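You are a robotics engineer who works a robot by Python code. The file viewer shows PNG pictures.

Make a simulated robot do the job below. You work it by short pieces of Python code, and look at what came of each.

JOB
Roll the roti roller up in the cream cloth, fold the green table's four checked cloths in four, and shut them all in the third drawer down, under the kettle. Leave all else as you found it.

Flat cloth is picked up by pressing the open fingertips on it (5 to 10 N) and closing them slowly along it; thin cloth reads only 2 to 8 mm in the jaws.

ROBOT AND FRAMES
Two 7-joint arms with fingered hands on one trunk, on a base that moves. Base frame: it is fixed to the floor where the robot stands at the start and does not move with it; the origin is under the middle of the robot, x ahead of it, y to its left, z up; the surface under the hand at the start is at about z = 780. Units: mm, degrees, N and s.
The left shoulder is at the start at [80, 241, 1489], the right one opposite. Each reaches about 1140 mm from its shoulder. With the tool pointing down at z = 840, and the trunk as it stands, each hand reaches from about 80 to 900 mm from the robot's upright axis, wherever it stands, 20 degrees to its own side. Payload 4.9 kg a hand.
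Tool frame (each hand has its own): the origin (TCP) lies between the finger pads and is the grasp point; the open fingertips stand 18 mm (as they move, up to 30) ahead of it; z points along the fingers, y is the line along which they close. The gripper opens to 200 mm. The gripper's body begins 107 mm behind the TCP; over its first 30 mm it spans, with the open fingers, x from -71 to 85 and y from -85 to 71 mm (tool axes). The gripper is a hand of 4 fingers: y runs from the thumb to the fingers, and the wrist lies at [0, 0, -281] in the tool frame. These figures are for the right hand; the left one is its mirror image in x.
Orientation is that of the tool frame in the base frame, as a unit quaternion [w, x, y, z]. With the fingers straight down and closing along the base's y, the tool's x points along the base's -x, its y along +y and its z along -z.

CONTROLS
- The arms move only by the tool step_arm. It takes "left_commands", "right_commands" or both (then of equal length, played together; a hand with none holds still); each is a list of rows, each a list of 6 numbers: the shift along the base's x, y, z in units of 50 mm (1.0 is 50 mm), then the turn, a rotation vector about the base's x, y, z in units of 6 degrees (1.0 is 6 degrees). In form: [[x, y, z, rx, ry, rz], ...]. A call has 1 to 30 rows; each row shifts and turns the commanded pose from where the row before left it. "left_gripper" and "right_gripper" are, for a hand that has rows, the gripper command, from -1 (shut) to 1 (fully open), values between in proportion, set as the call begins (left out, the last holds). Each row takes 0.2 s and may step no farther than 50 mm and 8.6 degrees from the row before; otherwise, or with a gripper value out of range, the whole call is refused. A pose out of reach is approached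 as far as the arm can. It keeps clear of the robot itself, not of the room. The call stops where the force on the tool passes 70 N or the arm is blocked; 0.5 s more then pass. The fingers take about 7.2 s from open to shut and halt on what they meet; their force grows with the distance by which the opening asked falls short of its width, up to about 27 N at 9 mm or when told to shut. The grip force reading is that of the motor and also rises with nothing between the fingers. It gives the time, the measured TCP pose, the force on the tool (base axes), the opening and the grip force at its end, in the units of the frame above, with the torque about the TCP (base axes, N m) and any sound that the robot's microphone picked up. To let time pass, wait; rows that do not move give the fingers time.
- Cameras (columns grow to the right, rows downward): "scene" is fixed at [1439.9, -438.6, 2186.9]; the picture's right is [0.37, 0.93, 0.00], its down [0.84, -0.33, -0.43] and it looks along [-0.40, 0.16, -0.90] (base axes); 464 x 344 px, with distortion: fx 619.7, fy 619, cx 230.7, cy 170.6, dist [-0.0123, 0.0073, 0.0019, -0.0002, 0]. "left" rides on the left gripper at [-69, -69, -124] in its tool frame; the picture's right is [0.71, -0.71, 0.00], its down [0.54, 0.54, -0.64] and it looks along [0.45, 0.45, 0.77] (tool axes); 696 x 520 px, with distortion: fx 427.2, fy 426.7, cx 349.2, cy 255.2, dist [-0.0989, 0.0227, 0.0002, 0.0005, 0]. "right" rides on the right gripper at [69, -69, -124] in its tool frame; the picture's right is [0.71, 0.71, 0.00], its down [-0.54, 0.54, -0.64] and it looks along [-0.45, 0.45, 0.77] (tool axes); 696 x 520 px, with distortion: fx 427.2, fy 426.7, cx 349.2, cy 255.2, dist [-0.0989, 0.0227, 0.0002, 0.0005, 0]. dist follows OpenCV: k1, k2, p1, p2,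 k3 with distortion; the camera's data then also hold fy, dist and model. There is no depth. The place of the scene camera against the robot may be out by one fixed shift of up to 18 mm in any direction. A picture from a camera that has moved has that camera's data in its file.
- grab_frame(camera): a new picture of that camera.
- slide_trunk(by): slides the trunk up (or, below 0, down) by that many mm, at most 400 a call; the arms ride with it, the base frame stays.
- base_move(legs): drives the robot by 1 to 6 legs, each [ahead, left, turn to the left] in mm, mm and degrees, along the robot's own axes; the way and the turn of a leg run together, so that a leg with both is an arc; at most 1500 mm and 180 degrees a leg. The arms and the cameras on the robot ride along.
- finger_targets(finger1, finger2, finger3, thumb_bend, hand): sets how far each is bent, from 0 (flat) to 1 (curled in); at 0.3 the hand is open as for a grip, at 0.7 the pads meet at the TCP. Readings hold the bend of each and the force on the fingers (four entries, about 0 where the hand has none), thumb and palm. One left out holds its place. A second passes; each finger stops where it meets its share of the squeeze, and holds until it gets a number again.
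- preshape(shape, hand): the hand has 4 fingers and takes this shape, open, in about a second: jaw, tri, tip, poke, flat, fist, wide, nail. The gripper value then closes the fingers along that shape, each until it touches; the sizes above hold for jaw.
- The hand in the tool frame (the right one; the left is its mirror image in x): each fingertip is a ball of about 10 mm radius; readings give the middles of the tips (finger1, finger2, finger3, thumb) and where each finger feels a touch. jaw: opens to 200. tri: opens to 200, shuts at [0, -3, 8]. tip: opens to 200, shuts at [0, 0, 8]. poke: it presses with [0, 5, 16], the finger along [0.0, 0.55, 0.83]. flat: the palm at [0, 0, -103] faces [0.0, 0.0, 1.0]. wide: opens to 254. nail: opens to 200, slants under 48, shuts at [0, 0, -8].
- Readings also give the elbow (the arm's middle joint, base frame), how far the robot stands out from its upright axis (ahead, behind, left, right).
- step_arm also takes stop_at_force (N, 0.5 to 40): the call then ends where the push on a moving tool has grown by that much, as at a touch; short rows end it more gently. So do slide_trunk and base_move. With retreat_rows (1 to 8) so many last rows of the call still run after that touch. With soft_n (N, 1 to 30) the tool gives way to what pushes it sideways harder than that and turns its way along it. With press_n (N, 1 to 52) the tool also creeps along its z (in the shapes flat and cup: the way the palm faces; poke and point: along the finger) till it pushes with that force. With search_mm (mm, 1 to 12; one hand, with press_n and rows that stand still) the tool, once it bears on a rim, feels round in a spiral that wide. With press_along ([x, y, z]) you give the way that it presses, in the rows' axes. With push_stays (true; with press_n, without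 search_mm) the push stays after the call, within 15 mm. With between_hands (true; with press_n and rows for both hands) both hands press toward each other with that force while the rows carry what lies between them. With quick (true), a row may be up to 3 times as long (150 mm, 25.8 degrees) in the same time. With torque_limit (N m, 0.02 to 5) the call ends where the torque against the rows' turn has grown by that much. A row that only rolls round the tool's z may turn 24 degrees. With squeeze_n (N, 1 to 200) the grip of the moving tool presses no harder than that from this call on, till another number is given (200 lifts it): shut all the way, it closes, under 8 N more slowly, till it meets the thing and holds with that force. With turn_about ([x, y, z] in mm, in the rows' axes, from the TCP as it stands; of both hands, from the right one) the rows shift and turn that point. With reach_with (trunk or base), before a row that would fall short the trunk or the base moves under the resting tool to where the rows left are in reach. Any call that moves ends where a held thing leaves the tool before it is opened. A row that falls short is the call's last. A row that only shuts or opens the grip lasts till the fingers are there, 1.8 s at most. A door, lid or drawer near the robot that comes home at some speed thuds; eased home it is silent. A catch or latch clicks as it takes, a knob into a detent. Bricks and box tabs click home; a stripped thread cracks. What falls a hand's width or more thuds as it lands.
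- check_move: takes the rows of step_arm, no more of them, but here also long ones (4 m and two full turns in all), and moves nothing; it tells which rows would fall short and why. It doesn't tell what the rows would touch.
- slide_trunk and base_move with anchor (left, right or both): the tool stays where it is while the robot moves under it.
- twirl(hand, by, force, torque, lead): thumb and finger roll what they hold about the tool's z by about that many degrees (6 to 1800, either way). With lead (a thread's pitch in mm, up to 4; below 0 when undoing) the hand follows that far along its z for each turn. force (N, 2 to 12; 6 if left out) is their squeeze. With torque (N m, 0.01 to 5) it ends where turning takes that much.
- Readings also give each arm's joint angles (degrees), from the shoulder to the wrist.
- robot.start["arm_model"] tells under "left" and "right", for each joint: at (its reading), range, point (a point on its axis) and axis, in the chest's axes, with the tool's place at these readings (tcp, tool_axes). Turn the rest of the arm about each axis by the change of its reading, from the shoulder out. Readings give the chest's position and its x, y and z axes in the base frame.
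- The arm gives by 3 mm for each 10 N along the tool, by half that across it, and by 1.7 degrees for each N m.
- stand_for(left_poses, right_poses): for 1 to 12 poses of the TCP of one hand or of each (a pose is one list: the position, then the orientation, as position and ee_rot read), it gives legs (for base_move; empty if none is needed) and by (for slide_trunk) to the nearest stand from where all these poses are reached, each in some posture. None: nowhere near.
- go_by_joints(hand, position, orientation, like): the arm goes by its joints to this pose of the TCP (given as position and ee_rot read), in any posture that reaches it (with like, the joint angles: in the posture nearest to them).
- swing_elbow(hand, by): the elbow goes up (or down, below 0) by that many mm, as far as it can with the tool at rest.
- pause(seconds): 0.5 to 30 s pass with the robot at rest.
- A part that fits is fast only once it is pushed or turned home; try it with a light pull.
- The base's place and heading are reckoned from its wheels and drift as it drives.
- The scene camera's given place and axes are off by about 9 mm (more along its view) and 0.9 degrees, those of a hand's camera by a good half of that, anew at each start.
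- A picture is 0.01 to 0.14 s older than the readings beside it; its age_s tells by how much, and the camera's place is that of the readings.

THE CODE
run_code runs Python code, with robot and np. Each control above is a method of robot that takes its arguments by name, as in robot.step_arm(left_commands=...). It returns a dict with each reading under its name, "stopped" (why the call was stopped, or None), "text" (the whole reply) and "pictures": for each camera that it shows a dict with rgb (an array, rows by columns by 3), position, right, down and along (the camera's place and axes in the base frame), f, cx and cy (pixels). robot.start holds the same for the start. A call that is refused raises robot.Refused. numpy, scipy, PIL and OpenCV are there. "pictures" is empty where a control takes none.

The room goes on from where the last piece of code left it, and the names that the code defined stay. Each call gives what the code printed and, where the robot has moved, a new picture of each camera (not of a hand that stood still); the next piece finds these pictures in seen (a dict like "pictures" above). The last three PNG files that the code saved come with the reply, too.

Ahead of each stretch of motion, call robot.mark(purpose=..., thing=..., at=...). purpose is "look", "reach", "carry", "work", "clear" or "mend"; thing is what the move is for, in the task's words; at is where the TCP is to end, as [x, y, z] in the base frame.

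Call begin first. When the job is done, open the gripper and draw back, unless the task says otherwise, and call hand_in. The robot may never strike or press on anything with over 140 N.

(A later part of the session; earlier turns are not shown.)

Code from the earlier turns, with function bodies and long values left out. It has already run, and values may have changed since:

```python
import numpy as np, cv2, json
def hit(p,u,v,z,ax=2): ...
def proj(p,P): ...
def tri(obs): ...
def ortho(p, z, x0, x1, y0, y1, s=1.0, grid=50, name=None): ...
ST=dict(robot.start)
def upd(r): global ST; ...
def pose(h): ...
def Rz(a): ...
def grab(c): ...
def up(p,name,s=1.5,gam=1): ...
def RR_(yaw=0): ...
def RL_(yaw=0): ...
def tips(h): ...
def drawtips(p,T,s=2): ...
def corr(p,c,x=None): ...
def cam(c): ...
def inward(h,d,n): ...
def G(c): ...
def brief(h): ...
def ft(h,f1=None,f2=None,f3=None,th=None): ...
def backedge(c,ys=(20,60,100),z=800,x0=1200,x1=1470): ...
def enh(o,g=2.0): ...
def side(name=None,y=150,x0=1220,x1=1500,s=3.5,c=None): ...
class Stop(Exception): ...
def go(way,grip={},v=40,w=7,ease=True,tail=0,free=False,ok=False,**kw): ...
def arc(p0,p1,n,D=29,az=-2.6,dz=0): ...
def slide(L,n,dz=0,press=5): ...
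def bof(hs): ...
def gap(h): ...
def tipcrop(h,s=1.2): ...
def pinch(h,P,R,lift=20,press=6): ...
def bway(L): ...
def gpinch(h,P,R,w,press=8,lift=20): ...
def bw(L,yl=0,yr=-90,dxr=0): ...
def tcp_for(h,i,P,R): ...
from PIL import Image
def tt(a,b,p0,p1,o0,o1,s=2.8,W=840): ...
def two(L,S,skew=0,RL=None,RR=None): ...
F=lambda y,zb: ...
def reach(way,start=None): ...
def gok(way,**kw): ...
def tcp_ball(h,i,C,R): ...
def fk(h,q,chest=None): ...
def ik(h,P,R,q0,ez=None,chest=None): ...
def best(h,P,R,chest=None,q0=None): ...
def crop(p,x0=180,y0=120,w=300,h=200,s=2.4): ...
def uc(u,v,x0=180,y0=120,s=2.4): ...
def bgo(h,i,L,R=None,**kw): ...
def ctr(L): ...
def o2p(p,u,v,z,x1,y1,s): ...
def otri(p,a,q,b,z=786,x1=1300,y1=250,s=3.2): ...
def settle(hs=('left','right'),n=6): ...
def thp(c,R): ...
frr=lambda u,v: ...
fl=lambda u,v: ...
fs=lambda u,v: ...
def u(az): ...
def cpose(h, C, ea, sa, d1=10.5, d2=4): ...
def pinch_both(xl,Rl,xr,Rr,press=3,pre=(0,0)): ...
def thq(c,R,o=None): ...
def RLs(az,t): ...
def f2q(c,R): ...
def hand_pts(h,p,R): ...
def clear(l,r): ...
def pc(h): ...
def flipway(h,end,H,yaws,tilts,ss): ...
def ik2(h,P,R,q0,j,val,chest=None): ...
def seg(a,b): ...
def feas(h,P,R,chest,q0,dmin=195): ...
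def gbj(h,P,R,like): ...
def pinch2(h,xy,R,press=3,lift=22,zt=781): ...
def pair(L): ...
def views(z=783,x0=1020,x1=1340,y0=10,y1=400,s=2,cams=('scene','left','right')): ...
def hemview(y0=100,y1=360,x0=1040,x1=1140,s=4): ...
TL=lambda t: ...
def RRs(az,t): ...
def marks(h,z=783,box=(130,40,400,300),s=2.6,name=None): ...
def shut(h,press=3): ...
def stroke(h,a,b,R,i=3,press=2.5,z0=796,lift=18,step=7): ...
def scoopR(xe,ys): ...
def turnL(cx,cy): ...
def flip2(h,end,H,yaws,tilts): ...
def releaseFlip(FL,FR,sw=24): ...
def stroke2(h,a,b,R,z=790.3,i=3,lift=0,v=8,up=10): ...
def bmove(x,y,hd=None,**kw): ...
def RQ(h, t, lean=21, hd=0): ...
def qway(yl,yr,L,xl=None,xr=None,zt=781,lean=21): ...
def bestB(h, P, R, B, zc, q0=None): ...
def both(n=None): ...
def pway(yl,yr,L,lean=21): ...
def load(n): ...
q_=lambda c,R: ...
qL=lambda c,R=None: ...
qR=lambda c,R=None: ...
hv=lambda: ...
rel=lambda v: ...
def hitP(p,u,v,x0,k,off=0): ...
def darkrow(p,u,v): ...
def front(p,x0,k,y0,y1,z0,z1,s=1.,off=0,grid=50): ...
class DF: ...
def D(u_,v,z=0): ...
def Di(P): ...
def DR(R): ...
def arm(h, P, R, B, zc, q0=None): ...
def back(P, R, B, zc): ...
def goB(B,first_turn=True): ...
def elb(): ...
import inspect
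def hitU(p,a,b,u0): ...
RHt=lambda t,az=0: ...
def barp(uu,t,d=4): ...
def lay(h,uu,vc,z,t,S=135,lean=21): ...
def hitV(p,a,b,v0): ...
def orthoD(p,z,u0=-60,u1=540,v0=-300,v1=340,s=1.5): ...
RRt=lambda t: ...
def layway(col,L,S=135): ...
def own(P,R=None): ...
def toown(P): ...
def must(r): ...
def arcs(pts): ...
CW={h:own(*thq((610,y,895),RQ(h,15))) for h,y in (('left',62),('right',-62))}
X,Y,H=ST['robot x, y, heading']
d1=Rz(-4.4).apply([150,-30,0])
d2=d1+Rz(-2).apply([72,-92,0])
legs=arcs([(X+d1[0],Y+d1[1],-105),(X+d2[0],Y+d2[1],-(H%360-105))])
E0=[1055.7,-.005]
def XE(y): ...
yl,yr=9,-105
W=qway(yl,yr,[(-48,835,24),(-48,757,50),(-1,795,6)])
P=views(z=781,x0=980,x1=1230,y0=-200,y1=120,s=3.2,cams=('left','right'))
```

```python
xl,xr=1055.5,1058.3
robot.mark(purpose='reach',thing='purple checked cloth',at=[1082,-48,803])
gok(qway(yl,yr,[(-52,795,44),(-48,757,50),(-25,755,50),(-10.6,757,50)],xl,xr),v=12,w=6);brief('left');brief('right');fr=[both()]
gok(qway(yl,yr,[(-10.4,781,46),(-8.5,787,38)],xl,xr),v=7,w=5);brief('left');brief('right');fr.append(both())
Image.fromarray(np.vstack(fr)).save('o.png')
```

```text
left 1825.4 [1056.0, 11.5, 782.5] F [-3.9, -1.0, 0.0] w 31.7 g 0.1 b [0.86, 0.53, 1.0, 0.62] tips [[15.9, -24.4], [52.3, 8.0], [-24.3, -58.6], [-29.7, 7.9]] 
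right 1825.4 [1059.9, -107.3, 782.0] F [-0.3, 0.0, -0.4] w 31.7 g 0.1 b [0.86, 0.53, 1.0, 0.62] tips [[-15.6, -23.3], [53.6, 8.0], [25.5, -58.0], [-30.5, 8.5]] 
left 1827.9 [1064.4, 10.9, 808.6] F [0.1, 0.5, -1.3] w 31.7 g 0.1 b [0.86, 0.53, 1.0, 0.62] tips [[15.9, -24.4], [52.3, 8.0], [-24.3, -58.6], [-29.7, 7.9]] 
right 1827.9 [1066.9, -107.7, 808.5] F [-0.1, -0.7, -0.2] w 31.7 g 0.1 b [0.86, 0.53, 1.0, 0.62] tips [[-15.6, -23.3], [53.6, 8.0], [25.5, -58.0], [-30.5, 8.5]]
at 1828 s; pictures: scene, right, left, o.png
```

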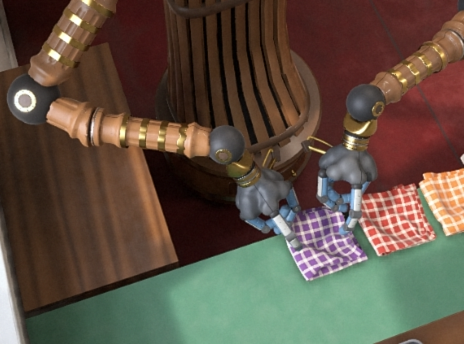

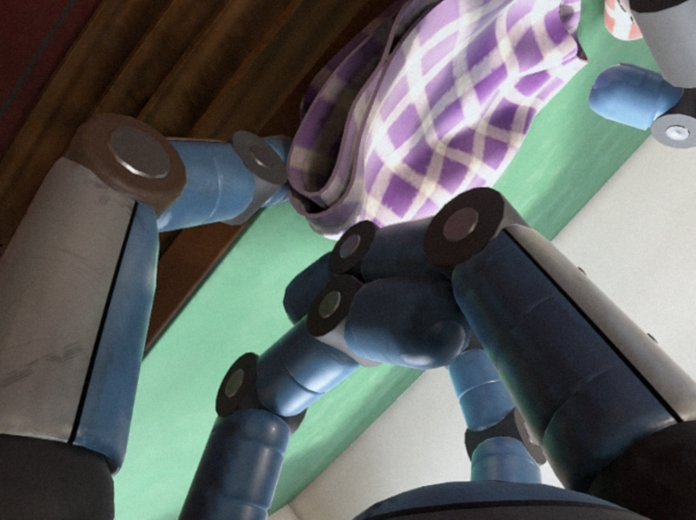

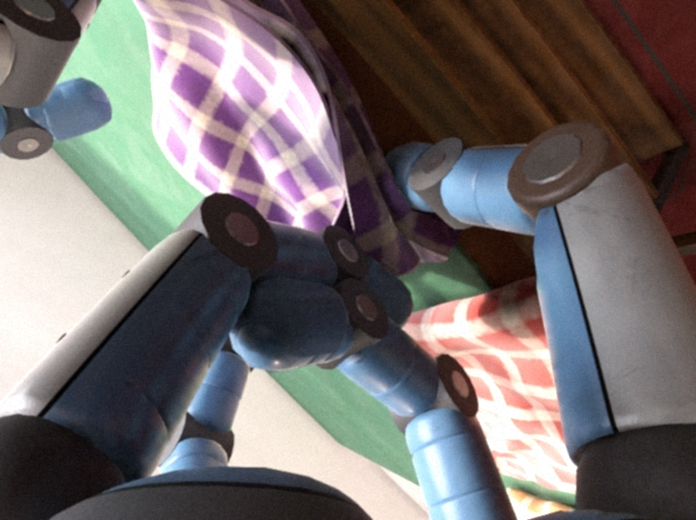

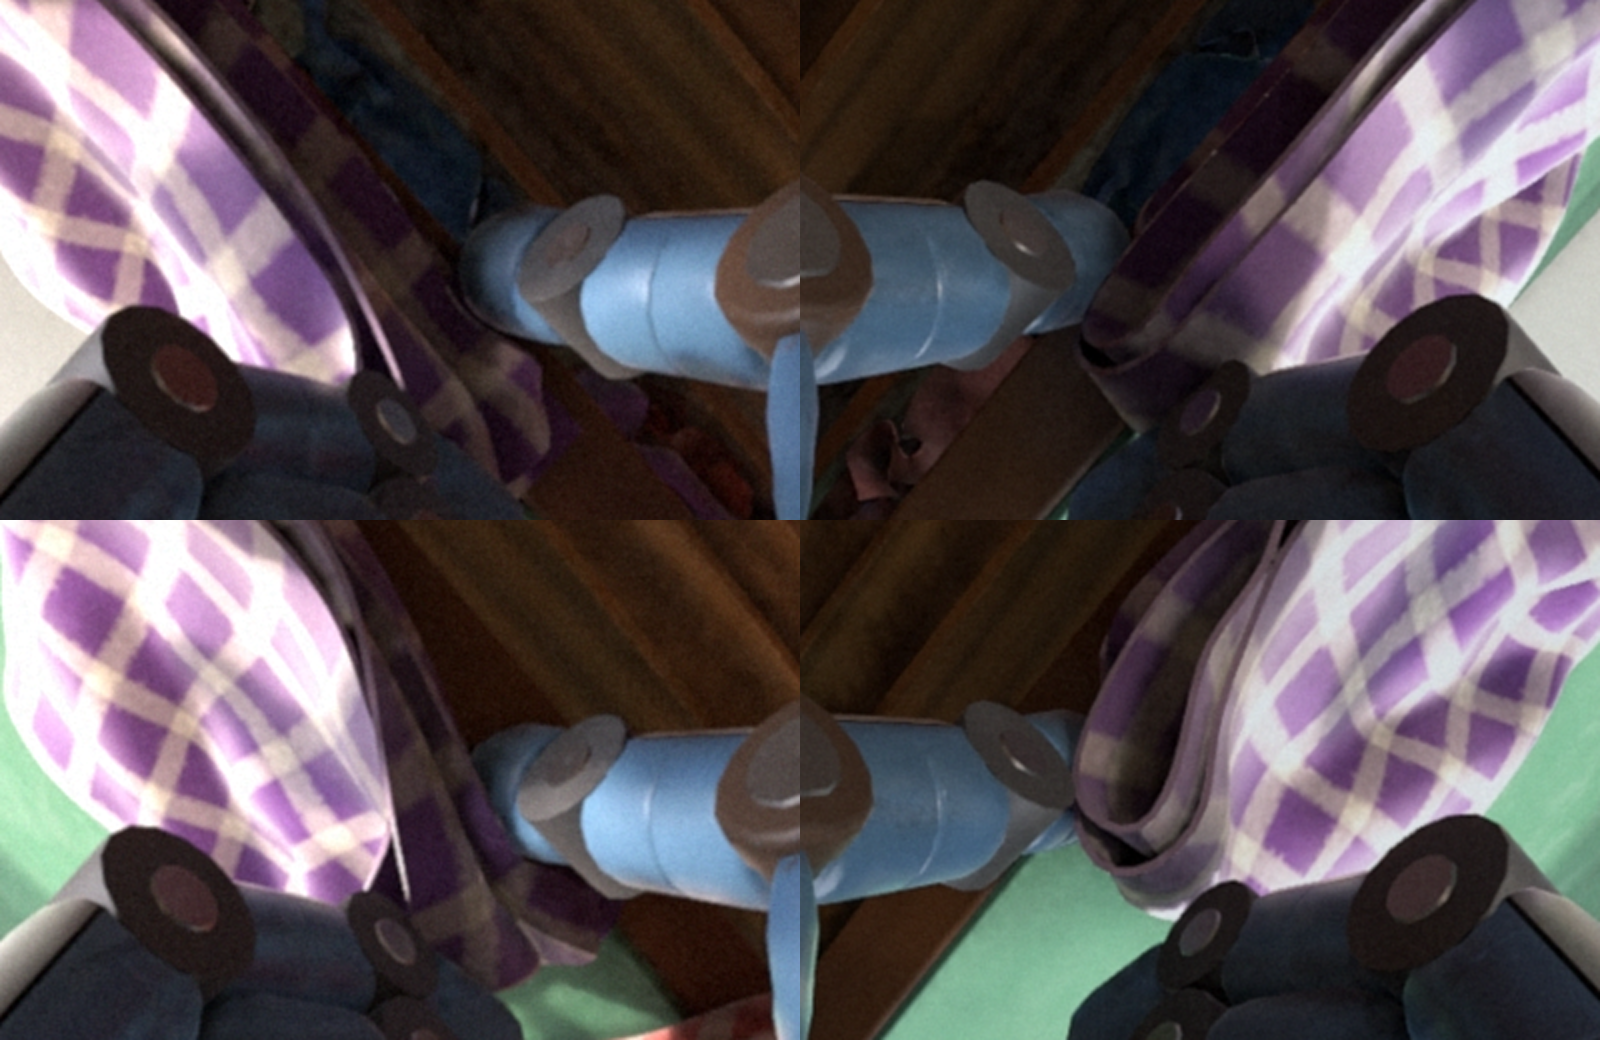

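```python
ft('right',None,.62,None,.63);ft('left',None,.62,None,.625)
gok(qway(yl,yr,[(-5.5,791,28),(-3,794,17),(-1,795.5,6)],xl,xr),v=7,w=5);brief('left');brief('right');print(tips('left')[[1,3]],tips('right')[[1,3]])
Image.fromarray(both()).save('o.png')
```

```text
right 1829.3 [1066.3, -107.1, 808.3] F [-3.3, -0.1, -1.8] w 26.6 g 1.1 b [0.86, 0.62, 1.0, 0.63] tips [[-15.6, -23.3], [30.2, 8.6], [25.5, -58.0], [-24.6, 6.6]] 
left 1830.6 [1064.5, 10.9, 808.6] F [-0.1, 0.4, -1.4] w 26.6 g 0.0 b [0.86, 0.62, 1.0, 0.63] tips [[15.9, -24.4], [30.0, 8.4], [-24.3, -58.6], [-26.0, 5.3]] 
left 1832.9 [1080.2, 11.7, 804.3] F [-2.0, 0.2, -0.5] w 26.6 g 0.2 b [0.86, 0.62, 1.0, 0.63] tips [[15.9, -24.4], [30.0, 8.4], [-24.3, -58.6], [-24.6, 5.5]] 
right 1832.9 [1083.0, -107.2, 804.7] F [-0.9, -2.6, -0.4] w 14.8 g 0.1 b [0.86, 0.62, 1.0, 0.64] tips [[-15.6, -23.3], [30.2, 8.6], [25.5, -58.0], [-15.7, -5.6]] 
[[1110.9    9.2  799.4]
 [1056.3    9.9  796.6]] [[1113.9 -104.2  800. ]
 [1066.8 -108.8  808.3]]
at 1833 s; pictures: scene, right, left, o.png
```

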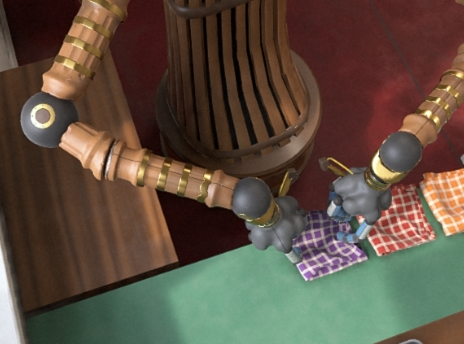

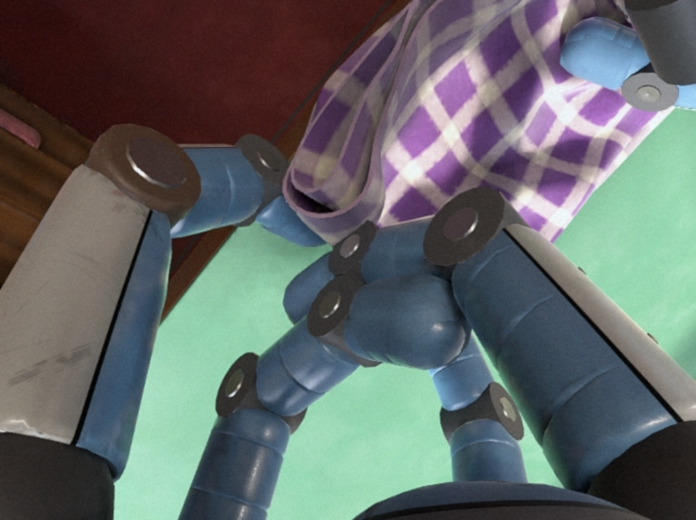

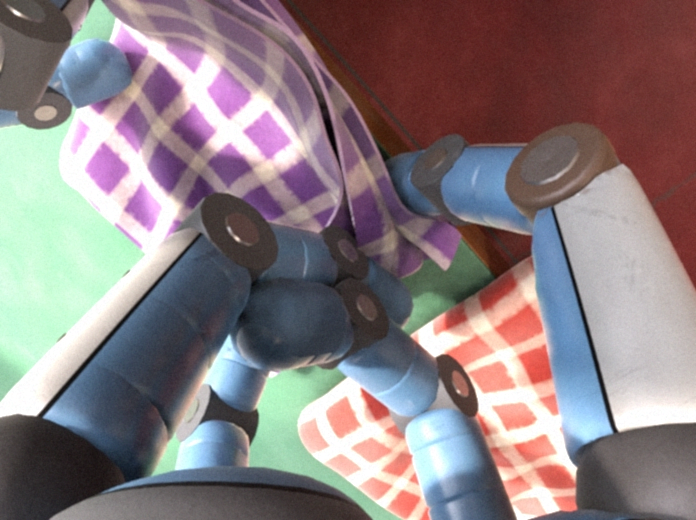

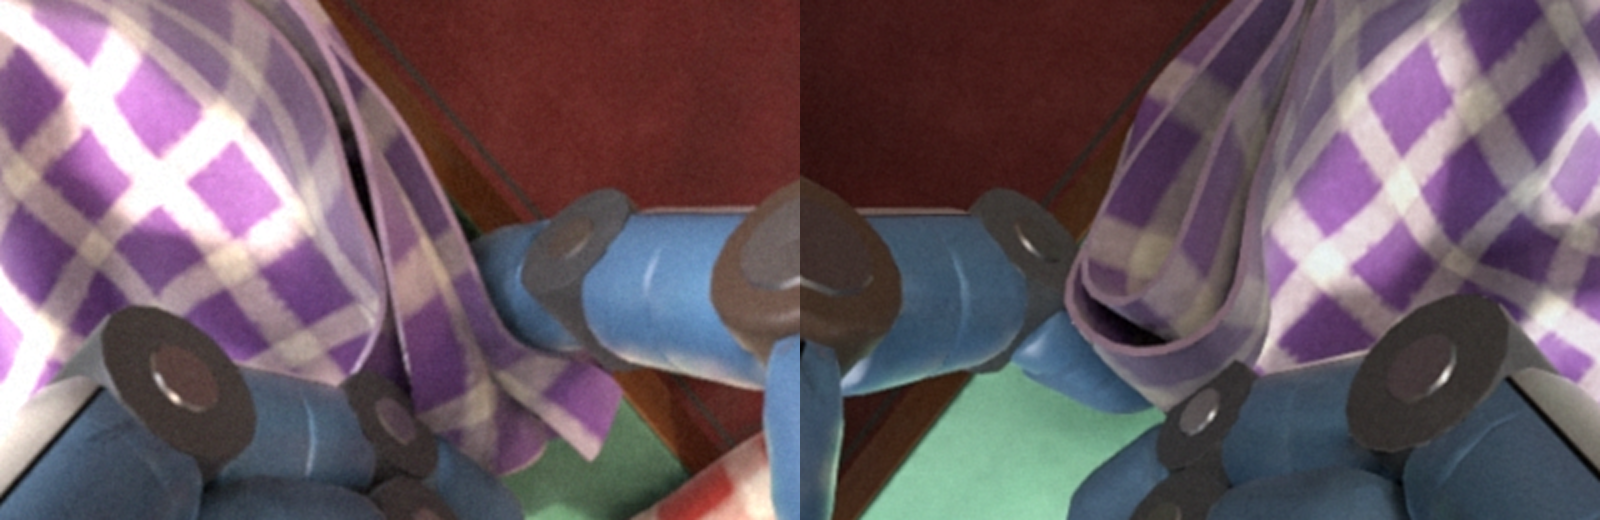

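```python
pl=G('left');pr=G('right');ps=G('scene')
for uv in [(285,182),(300,210),(335,215),(378,195),(345,240)]:
    print(uv,[hit(pr,*uv,z).round() for z in (805,815,825,835)])
print(proj(pr,tips('right')).round(),proj(pl,tips('right')).round())
Image.fromarray(np.hstack([crop(pr,220,90,200,180,4.5),crop(pl,0,0,200,180,4.5)])).save('a.png')
Image.fromarray(crop(ps,240,150,150,140,6)).save('b.png')
print(ST['right_finger forces'],ST['left_finger forces'])
```

```text
(285, 182) [array([1053., -106.,  805.]), array([1049., -104.,  815.]), array([1045., -103.,  825.]), array([1042., -102.,  835.])]
(300, 210) [array([1064., -110.,  805.]), array([1059., -108.,  815.]), array([1054., -107.,  825.]), array([1050., -105.,  835.])]
(335, 215) [array([1075., -104.,  805.]), array([1070., -103.,  815.]), array([1064., -102.,  825.]), array([1058., -101.,  835.])]
(378, 195) [array([1083.,  -89.,  805.]), array([1077.,  -89.,  815.]), array([1071.,  -89.,  825.]), array([1064.,  -89.,  835.])]
(345, 240) [array([1085., -109.,  805.]), array([1079., -107.,  815.]), array([1072., -106.,  825.]), array([1066., -104.,  835.])]
[[311. 301.]
 [397. 262.]
 [421. 323.]
 [312. 216.]] [[ 33. -66.]
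 [103.  65.]
 [-76. -31.]
 [126. -51.]]
[0.1, 0.0, 0.0, 0.1, 0.0, 0.0] [0.0, 0.0, 0.0, 0.1, 0.1, 0.1]
at 1833 s; pictures: a.png, b.png
```

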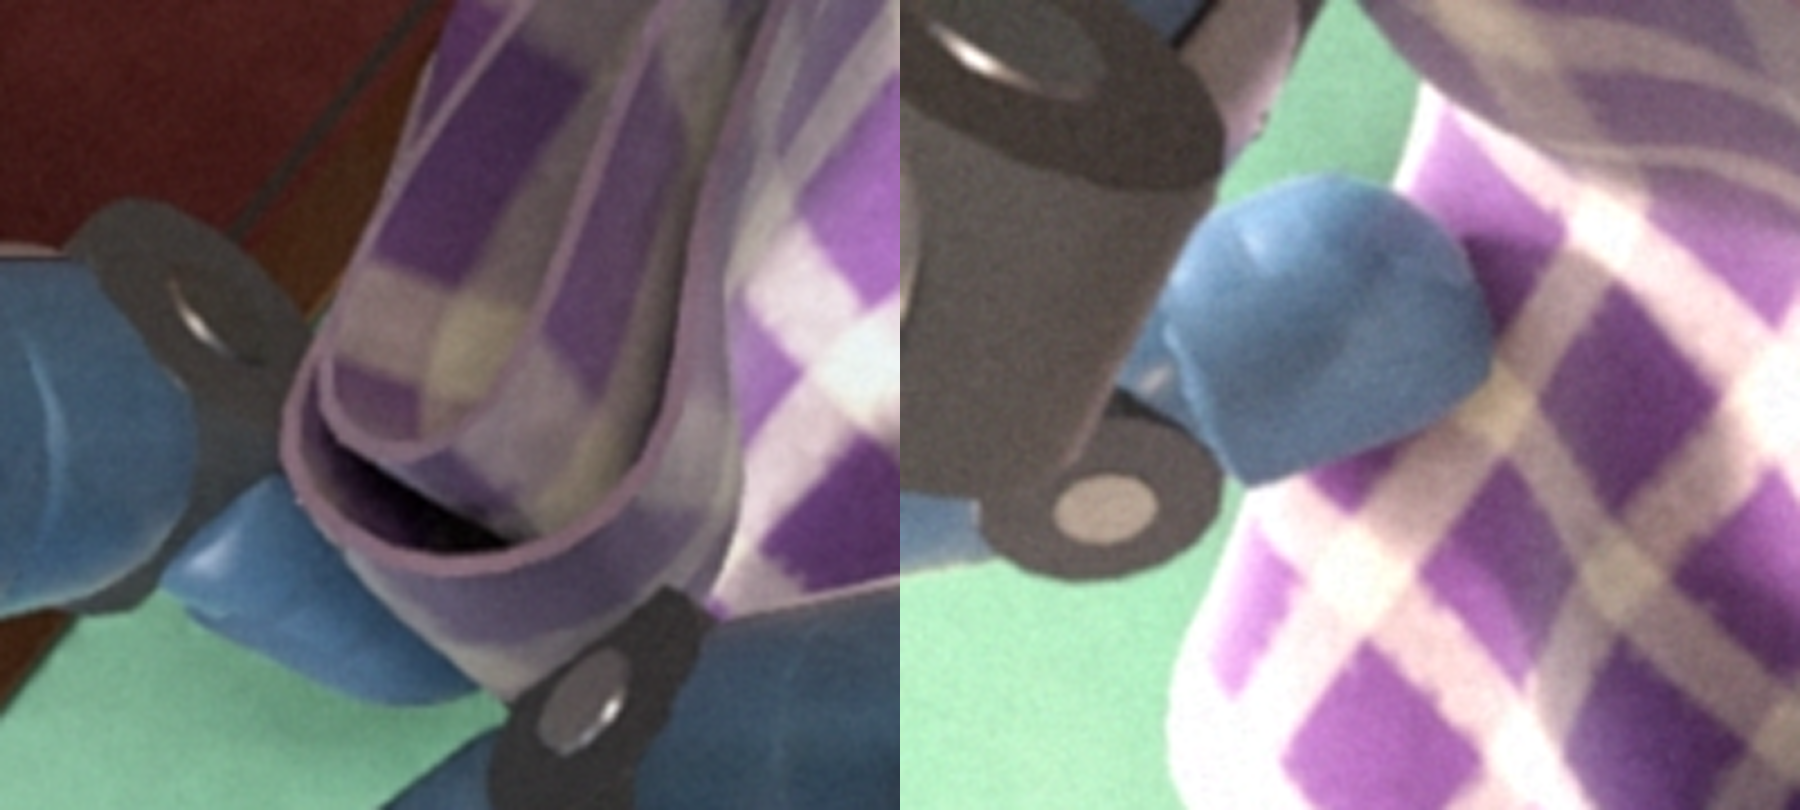

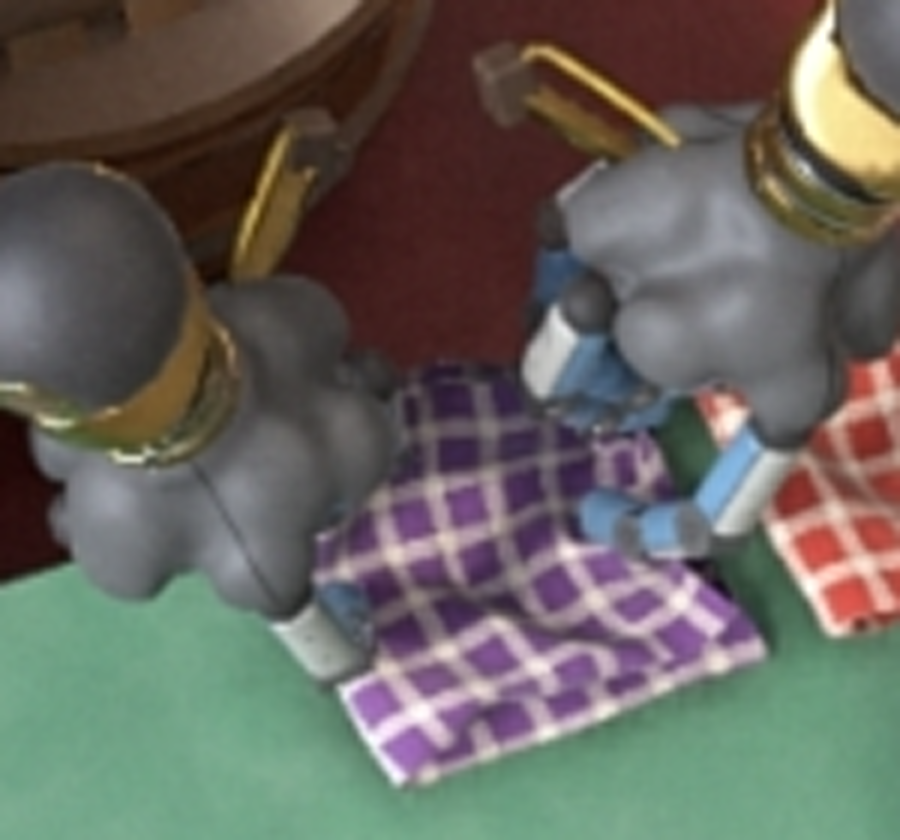

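```python
robot.mark(purpose='mend',thing='purple checked cloth (right thumb farther under the spine)',at=[1082,-92,803])
gok({'left':[(pose('left')[0]+[-4,0,-2.5],None)]},v=6)
ft('left',None,.68,None,.64);ft('left',None,.70,None,.70);ft('left',None,.77,None,.75);print(gap('left'),ST['left_finger forces'])
def one(h,y,x,L,zt=781): return {h:[thq((x+dx,y,z+zt-781),RQ(h,t)) for dx,z,t in L]}
ft('right',None,.55,None,.625)
W={'right':one('right',-106,1057,[(-7,792,22),(-12,785,36),(-15,768,44)])['right']+one('right',-92,1057,[(-13,763,46),(-10.8,772,46),(-10.6,781,44),(-8.5,787.5,37)])['right']}
print([clear(pose('left'),w) for w in W['right']])
gok(W,v=8,w=5);brief('right')
Image.fromarray(both()).save('o.png')
```

```text
left 1835.2 [1076.8, 11.8, 801.8] F [-1.7, 0.2, -1.1] w 24.1 g 0.1 b [0.86, 0.68, 1.0, 0.65] tips [[15.9, -24.4], [15.0, 7.8], [-24.3, -58.6], [-21.8, 4.5]] 
left 1836.5 [1076.6, 11.8, 802.3] F [-2.3, 0.2, 0.0] w 22.3 g 0.1 b [0.86, 0.69, 1.0, 0.7] tips [[15.9, -24.4], [11.6, 8.8], [-24.3, -58.6], [-9.2, 7.8]] 
left 1837.8 [1076.6, 11.9, 802.0] F [-2.4, 0.3, -0.5] w 21.6 g 0.1 b [0.86, 0.69, 1.0, 0.7] tips [[15.9, -24.4], [11.6, 8.8], [-24.3, -58.6], [-8.8, 7.2]] 
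20.4628932460686 [0.0, 0.1, 0.0, 0.1, 0.1, 0.0]
right 1839.1 [1083.2, -107.2, 804.5] F [-1.4, -3.3, -0.4] w 17.6 g 0.1 b [0.86, 0.55, 1.0, 0.63] tips [[-15.6, -23.3], [47.2, 8.7], [25.5, -58.0], [-20.2, -3.4]] 
[(65, (np.int64(3), np.int64(3))), (83, (np.int64(3), np.int64(3))), (100, (np.int64(3), np.int64(3))), (97, (np.int64(3), np.int64(3))), (91, (np.int64(3), np.int64(3))), (84, (np.int64(0), np.int64(3))), (72, (np.int64(3), np.int64(3)))]
right 1843.0 [1066.3, -94.3, 808.3] F [-1.4, -0.5, -1.4] w 15.1 g 0.0 b [0.86, 0.55, 1.0, 0.63] tips [[-15.6, -23.3], [47.2, 8.7], [25.5, -58.0], [-17.8, -5.4]]
at 1843 s; pictures: scene, right, left, o.png
```

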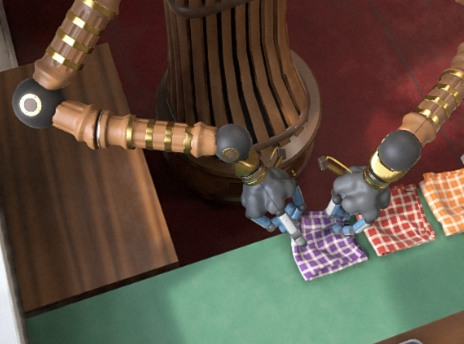

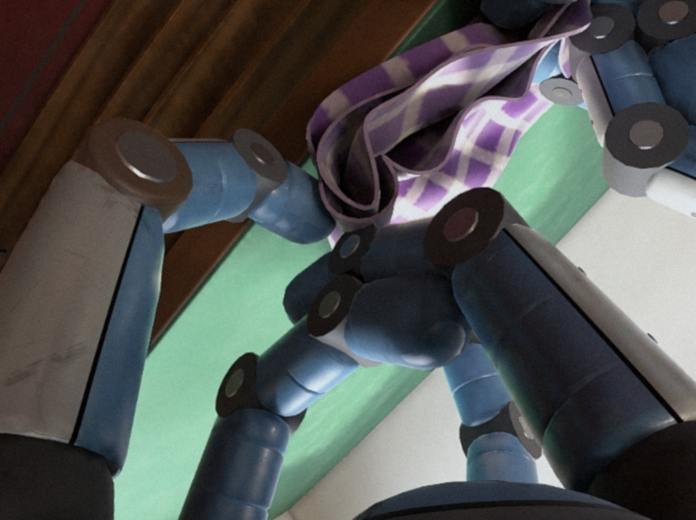

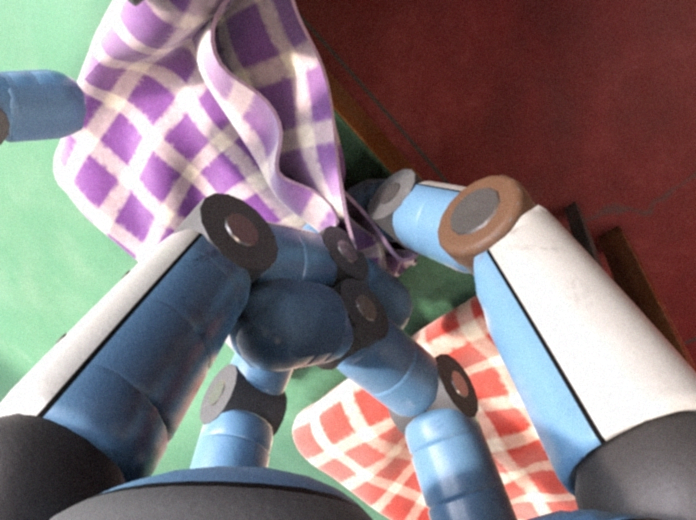

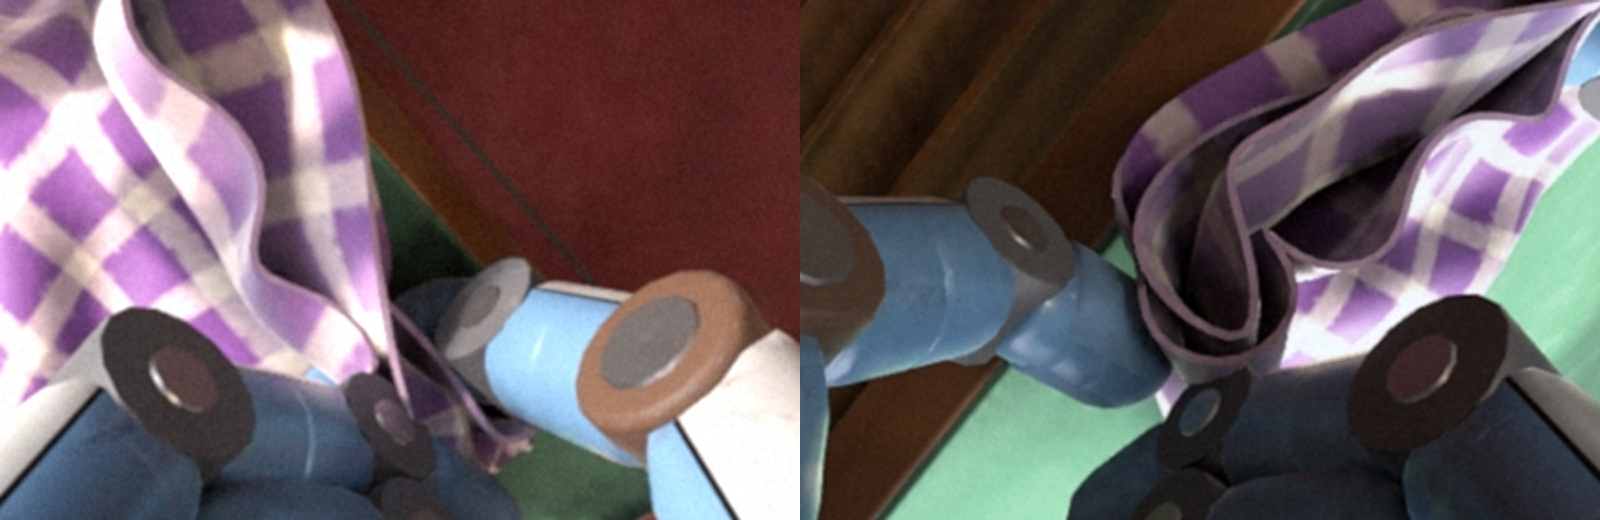

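```python
pl=G('left');pr=G('right');ps=G('scene')
print(tips('right').round(),tips('left').round(),pr['position'].round())
for uv in [(307,135),(320,200),(345,222),(385,215),(390,180),(420,170),(455,150),(470,105)]:
    print(uv,[hit(pr,*uv,z).round() for z in (810,820,830)])
for a,b in [((200,50),(455,150)),((200,50),(420,170)),((280,145),(470,105)),((280,178),(520,100)),((228,2),(385,155))]:
    X,e=tri([(pl,*a),(pr,*b)]);print(a,b,X.round(),e)
Image.fromarray(np.hstack([crop(pr,260,0,340,270,2.6),crop(pl,40,0,340,270,2.6)])).save('a.png')
Image.fromarray(np.hstack([ortho(p_,822,1000,1150,-150,50,3,25) for p_ in (pl,pr,ps)])).save('b.png')
```

```text
[[1056. -117.  821.]
 [1109.  -91.  830.]
 [1028.  -91.  859.]
 [1049.  -96.  802.]] [[1075.   35.  819.]
 [1089.    9.  795.]
 [1070.   10.  865.]
 [1069.    9.  794.]] [930. -75. 880.]
(307, 135) [array([1014.,  -76.,  810.]), array([1002.,  -76.,  820.]), array([990., -76., 830.])]
(320, 200) [array([1038.,  -88.,  810.]), array([1022.,  -87.,  820.]), array([1007.,  -85.,  830.])]
(345, 222) [array([1058.,  -90.,  810.]), array([1040.,  -88.,  820.]), array([1022.,  -86.,  830.])]
(385, 215) [array([1079.,  -80.,  810.]), array([1057.,  -79.,  820.]), array([1036.,  -79.,  830.])]
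(390, 180) [array([1063.,  -69.,  810.]), array([1044.,  -70.,  820.]), array([1025.,  -71.,  830.])]
(420, 170) [array([1075.,  -59.,  810.]), array([1055.,  -61.,  820.]), array([1034.,  -64.,  830.])]
(455, 150) [array([1087.,  -43.,  810.]), array([1064.,  -48.,  820.]), array([1042.,  -52.,  830.])]
(470, 105) [array([1070.,  -31.,  810.]), array([1050.,  -37.,  820.]), array([1030.,  -43.,  830.])]
(200, 50) (455, 150) [1051.  -54.  829.] [4.7 4.7]
(200, 50) (420, 170) [1060.  -62.  819.] [1.8 1.8]
(280, 145) (470, 105) [1069.  -30.  810.] [1.4 1.4]
(280, 178) (520, 100) [1068.  -20.  823.] [0.6 0.6]
(228, 2) (385, 155) [1046.  -66.  813.] [1.2 1.2]
at 1843 s; pictures: a.png, b.png
```

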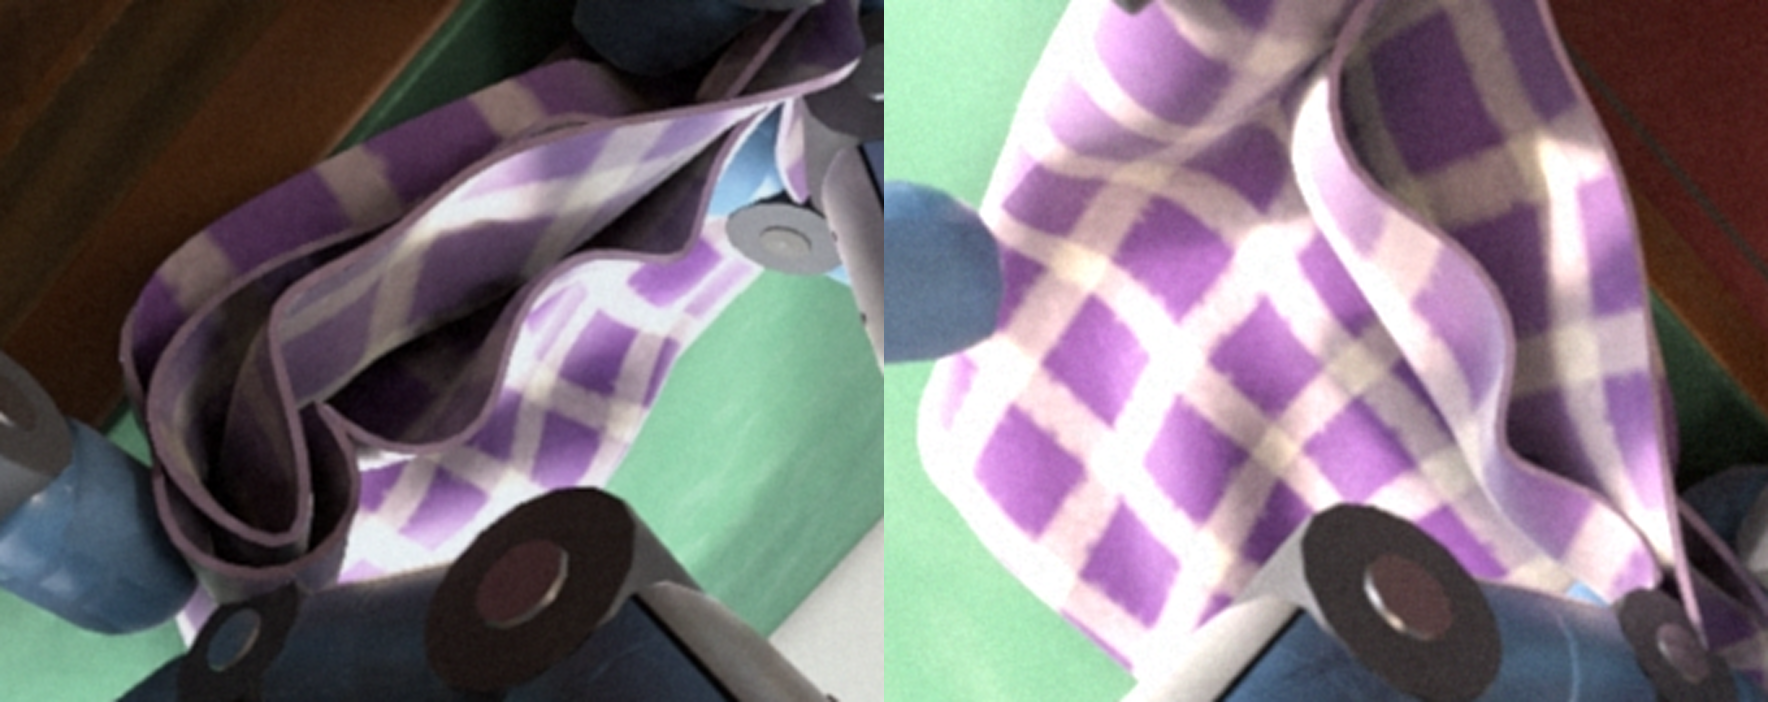

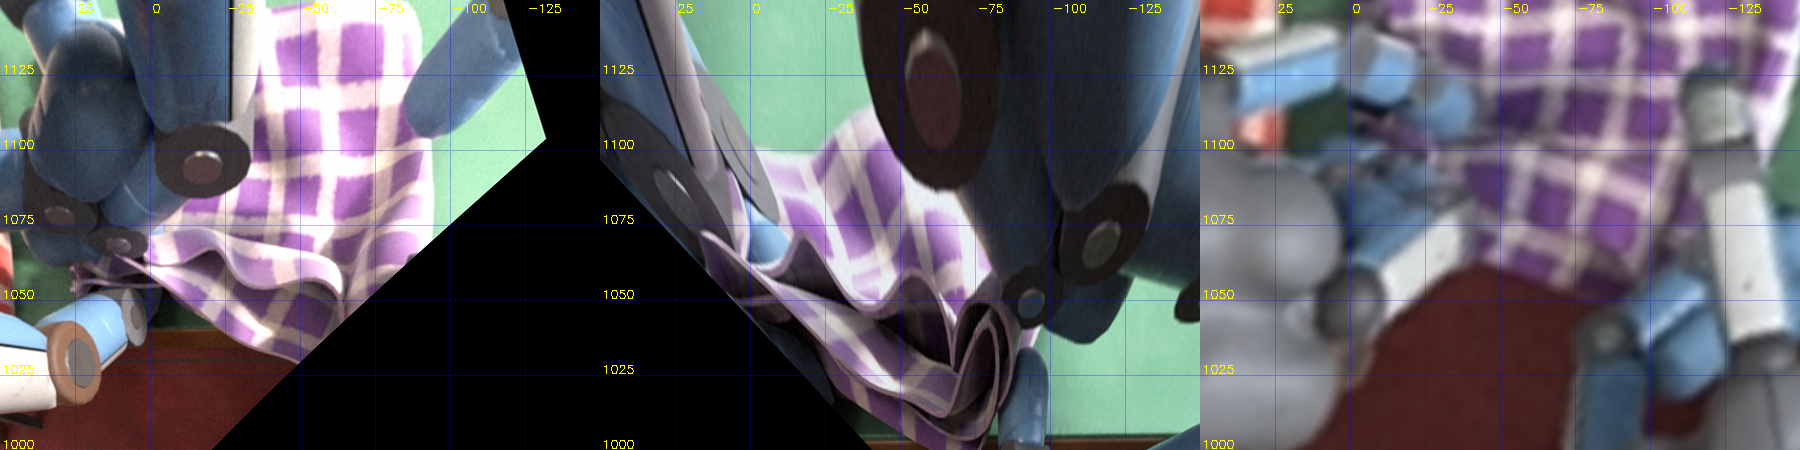

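```python
gok(one('right',-100,1057,[(-22,785,42),(-42,765,48)]),v=10,w=5)
ft('right',None,.53,None,.56);brief('right')
Image.fromarray(both()).save('o.png')
```

```text
right 1846.6 [1028.7, -102.4, 789.2] F [0.7, -0.4, 0.8] w 34.6 g 0.1 b [0.86, 0.53, 1.0, 0.56] tips [[-15.6, -23.3], [52.9, 8.0], [25.5, -58.0], [-37.1, 3.7]] 
right 1846.6 [1028.7, -102.4, 789.2] F [0.7, -0.4, 0.8] w 34.6 g 0.1 b [0.86, 0.53, 1.0, 0.56] tips [[-15.6, -23.3], [52.9, 8.0], [25.5, -58.0], [-37.1, 3.7]]
at 1847 s; pictures: scene, right, o.png
```

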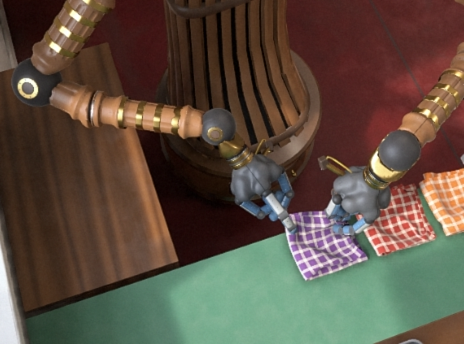

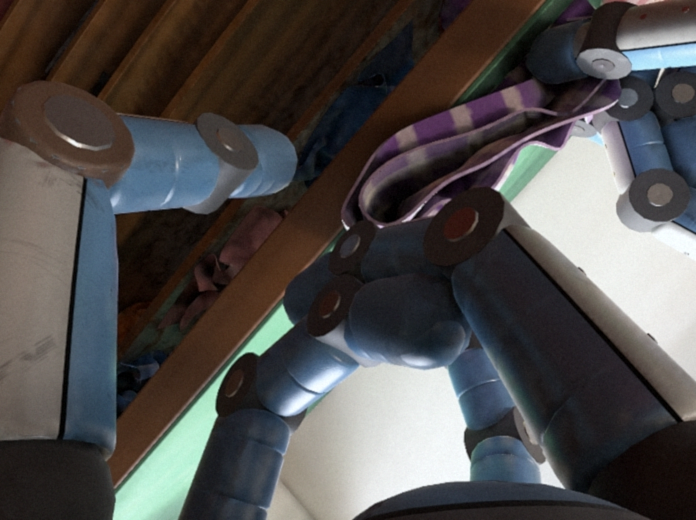

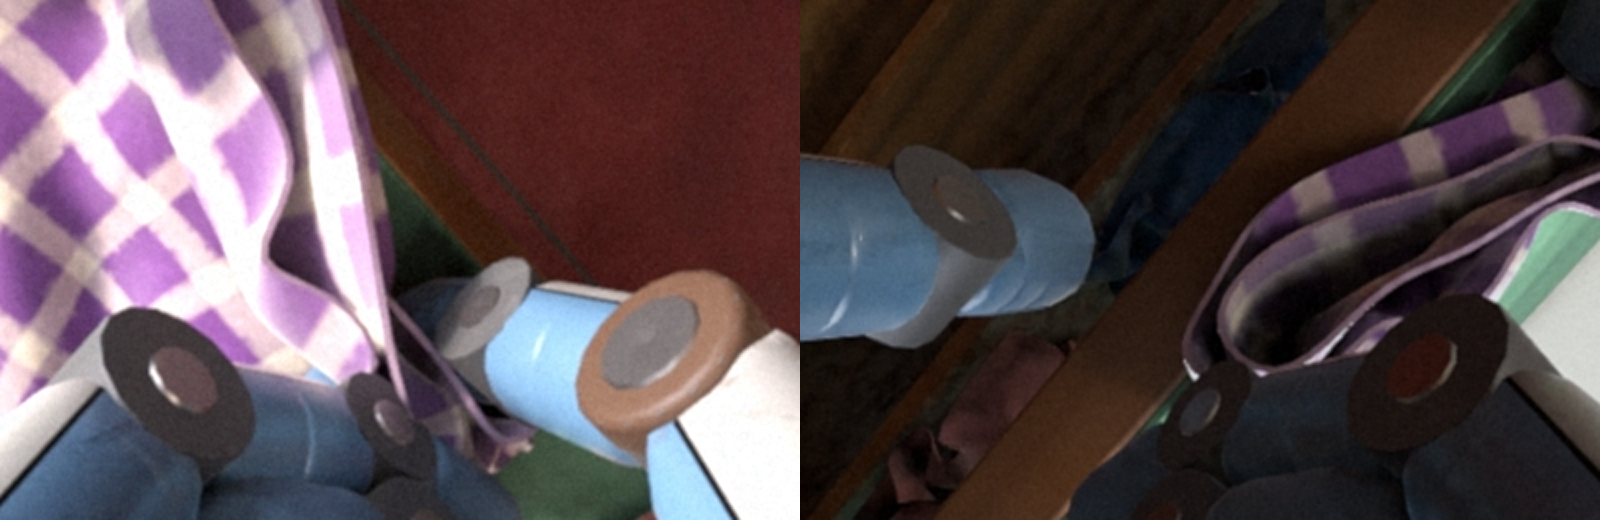

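```python
pl=G('left');pr=G('right');ps=G('scene')
print(pr['position'].round(),tips('right').round())
for uv in [(343,222),(352,190),(372,155),(400,130),(450,108)]:
    print(uv,[hit(pr,*uv,x,0).round() for x in (1030,1040,1050)])
Image.fromarray(np.hstack([ortho(p_,790,1000,1200,-150,50,3,25) for p_ in (pl,ps)])).save('b.png')
ft('right',None,.53,None,.45);ft('right',None,.53,None,.625)
```

```text
[882. -84. 834.] [[1017. -125.  800.]
 [1070.  -99.  823.]
 [ 982.  -99.  832.]
 [1006. -101.  759.]]
(343, 222) [array([1030., -100.,  786.]), array([1040., -101.,  783.]), array([1050., -102.,  779.])]
(352, 190) [array([1030.,  -89.,  780.]), array([1040.,  -89.,  777.]), array([1050.,  -90.,  773.])]
(372, 155) [array([1030.,  -75.,  777.]), array([1040.,  -74.,  773.]), array([1050.,  -73.,  769.])]
(400, 130) [array([1030.,  -61.,  779.]), array([1040.,  -60.,  775.]), array([1050.,  -58.,  771.])]
(450, 108) [array([1030.,  -44.,  787.]), array([1040.,  -42.,  784.]), array([1050.,  -39.,  781.])]
right 1847.6 [1028.7, -102.4, 789.2] F [0.6, -0.4, 0.8] w 65.9 g 0.2 b [0.86, 0.53, 1.0, 0.44] tips [[-15.6, -23.3], [52.9, 8.0], [25.5, -58.0], [-73.0, 7.9]] 
right 1848.8 [1028.7, -102.4, 789.2] F [0.7, -0.4, 0.8] w 32.4 g 0.1 b [0.86, 0.53, 1.0, 0.62] tips [[-15.6, -23.3], [52.9, 8.0], [25.5, -58.0], [-30.6, 8.6]]
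at 1849 s; pictures: scene, b.png
```

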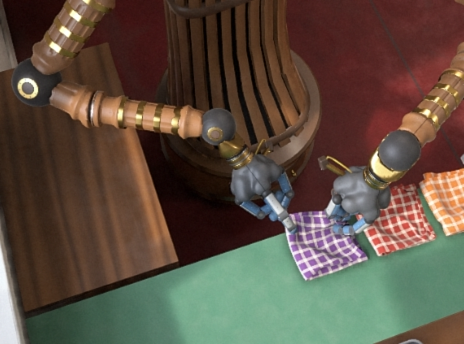

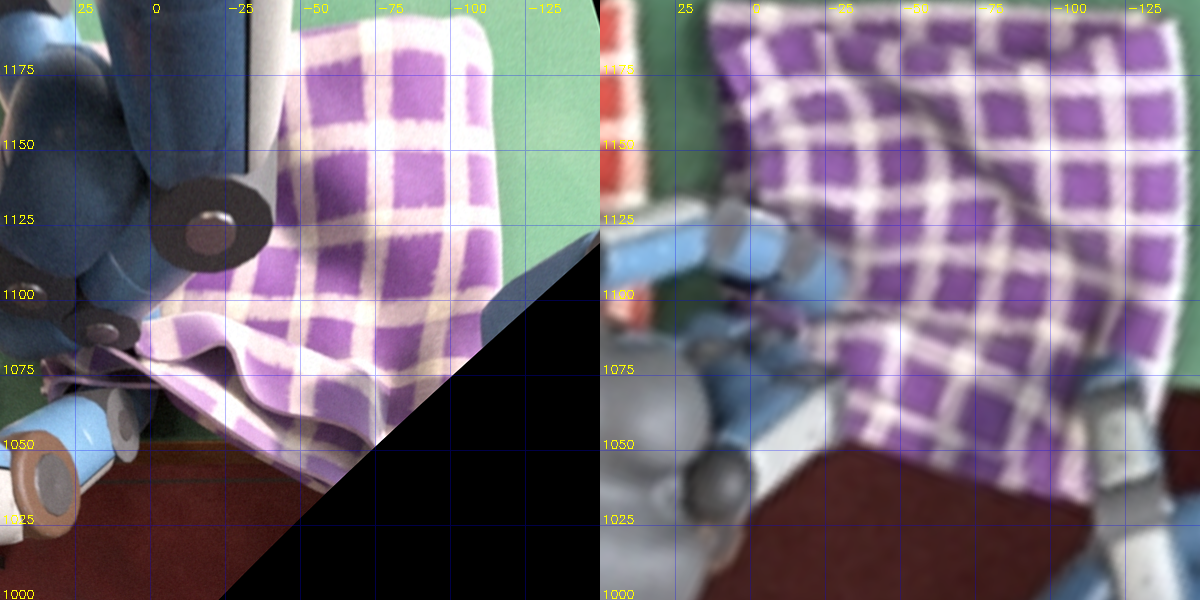

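```python
def one(h,y,x,L,zt=781,lean=21): return {h:[thq((x+dx,y,z+zt-781),RQ(h,t,lean)) for dx,z,t in L]}
W=one('right',-85,1057.3,[(-36,756,50),(-22,755,50),(-10.8,757,50),(-10.6,781,46),(-8.7,787.5,38)],lean=27)
W2=one('right',-86,1057.3,[(-5.7,791.5,28),(-3.2,794.5,17),(-1,796,6)],lean=27)
print([clear(pose('left'),w)[0] for w in W['right']+W2['right']])
gok(W,v=9,w=5);brief('right');f0=both()
Image.fromarray(f0).save('o.png')
```

```text
[109, 105, 103, 87, 76, 62, 51, 49]
right 1851.3 [1066.6, -88.4, 808.5] F [-0.6, -1.5, -1.2] w 31.7 g 0.0 b [0.86, 0.53, 1.0, 0.62] tips [[-14.9, -24.1], [52.9, 8.0], [25.5, -58.0], [-29.8, 7.8]]
at 1851 s; pictures: scene, right, o.png
```

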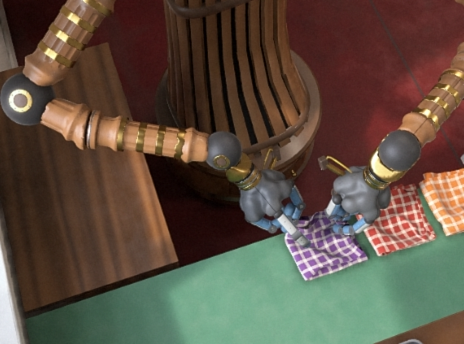

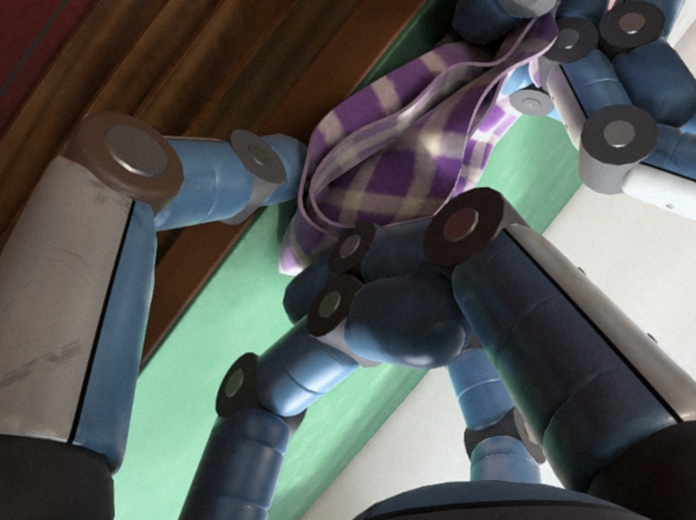

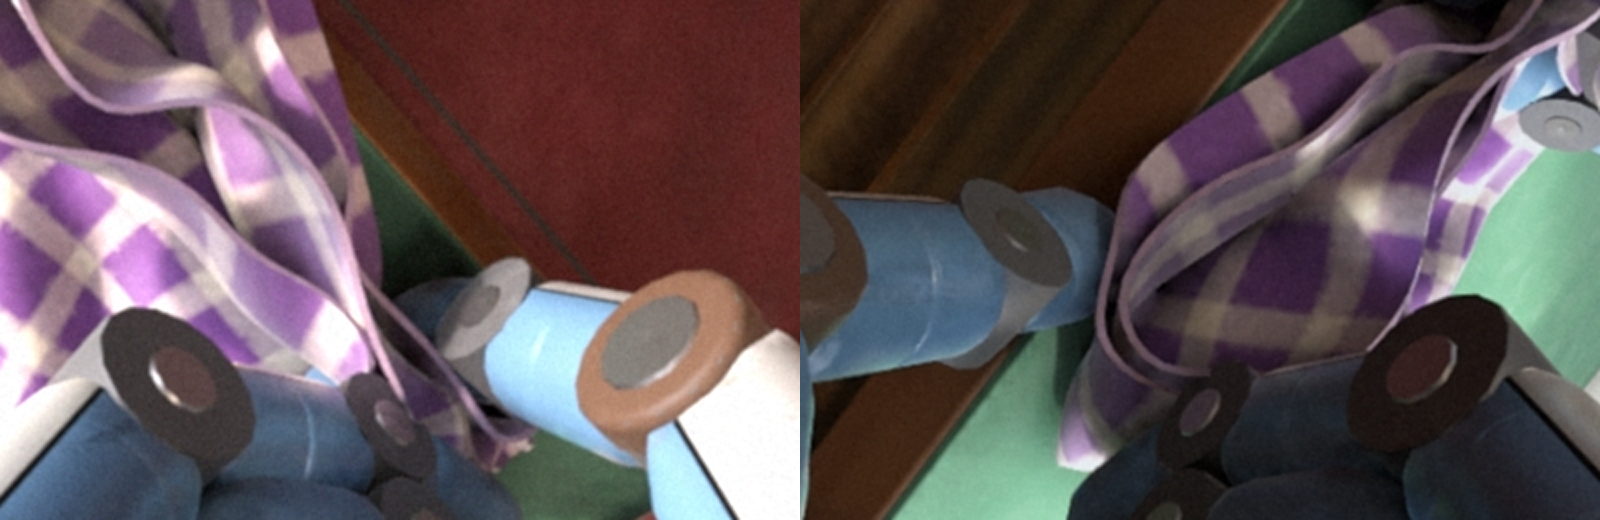

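```python
gok({'right':W2['right'][:2]},v=7,w=5);brief('right');f0=both()
pl=G('left');pr=G('right');ps=G('scene')
print(pr['position'].round(),tips('right').round())
Image.fromarray(np.hstack([ortho(p_,820,1000,1200,-150,50,3,25) for p_ in (pl,pr,ps)])).save('b.png')
Image.fromarray(f0).save('o.png')
```

```text
right 1852.8 [1078.2, -88.8, 808.0] F [-0.7, -1.7, -1.3] w 31.7 g 0.0 b [0.86, 0.53, 1.0, 0.62] tips [[-14.9, -24.1], [52.9, 8.0], [25.5, -58.0], [-29.8, 7.8]] 
[974. -84. 923.] [[1074. -113.  822.]
 [1131.  -85.  817.]
 [1060.  -92.  869.]
 [1052.  -85.  793.]]
at 1853 s; pictures: scene, right, b.png, o.png
```

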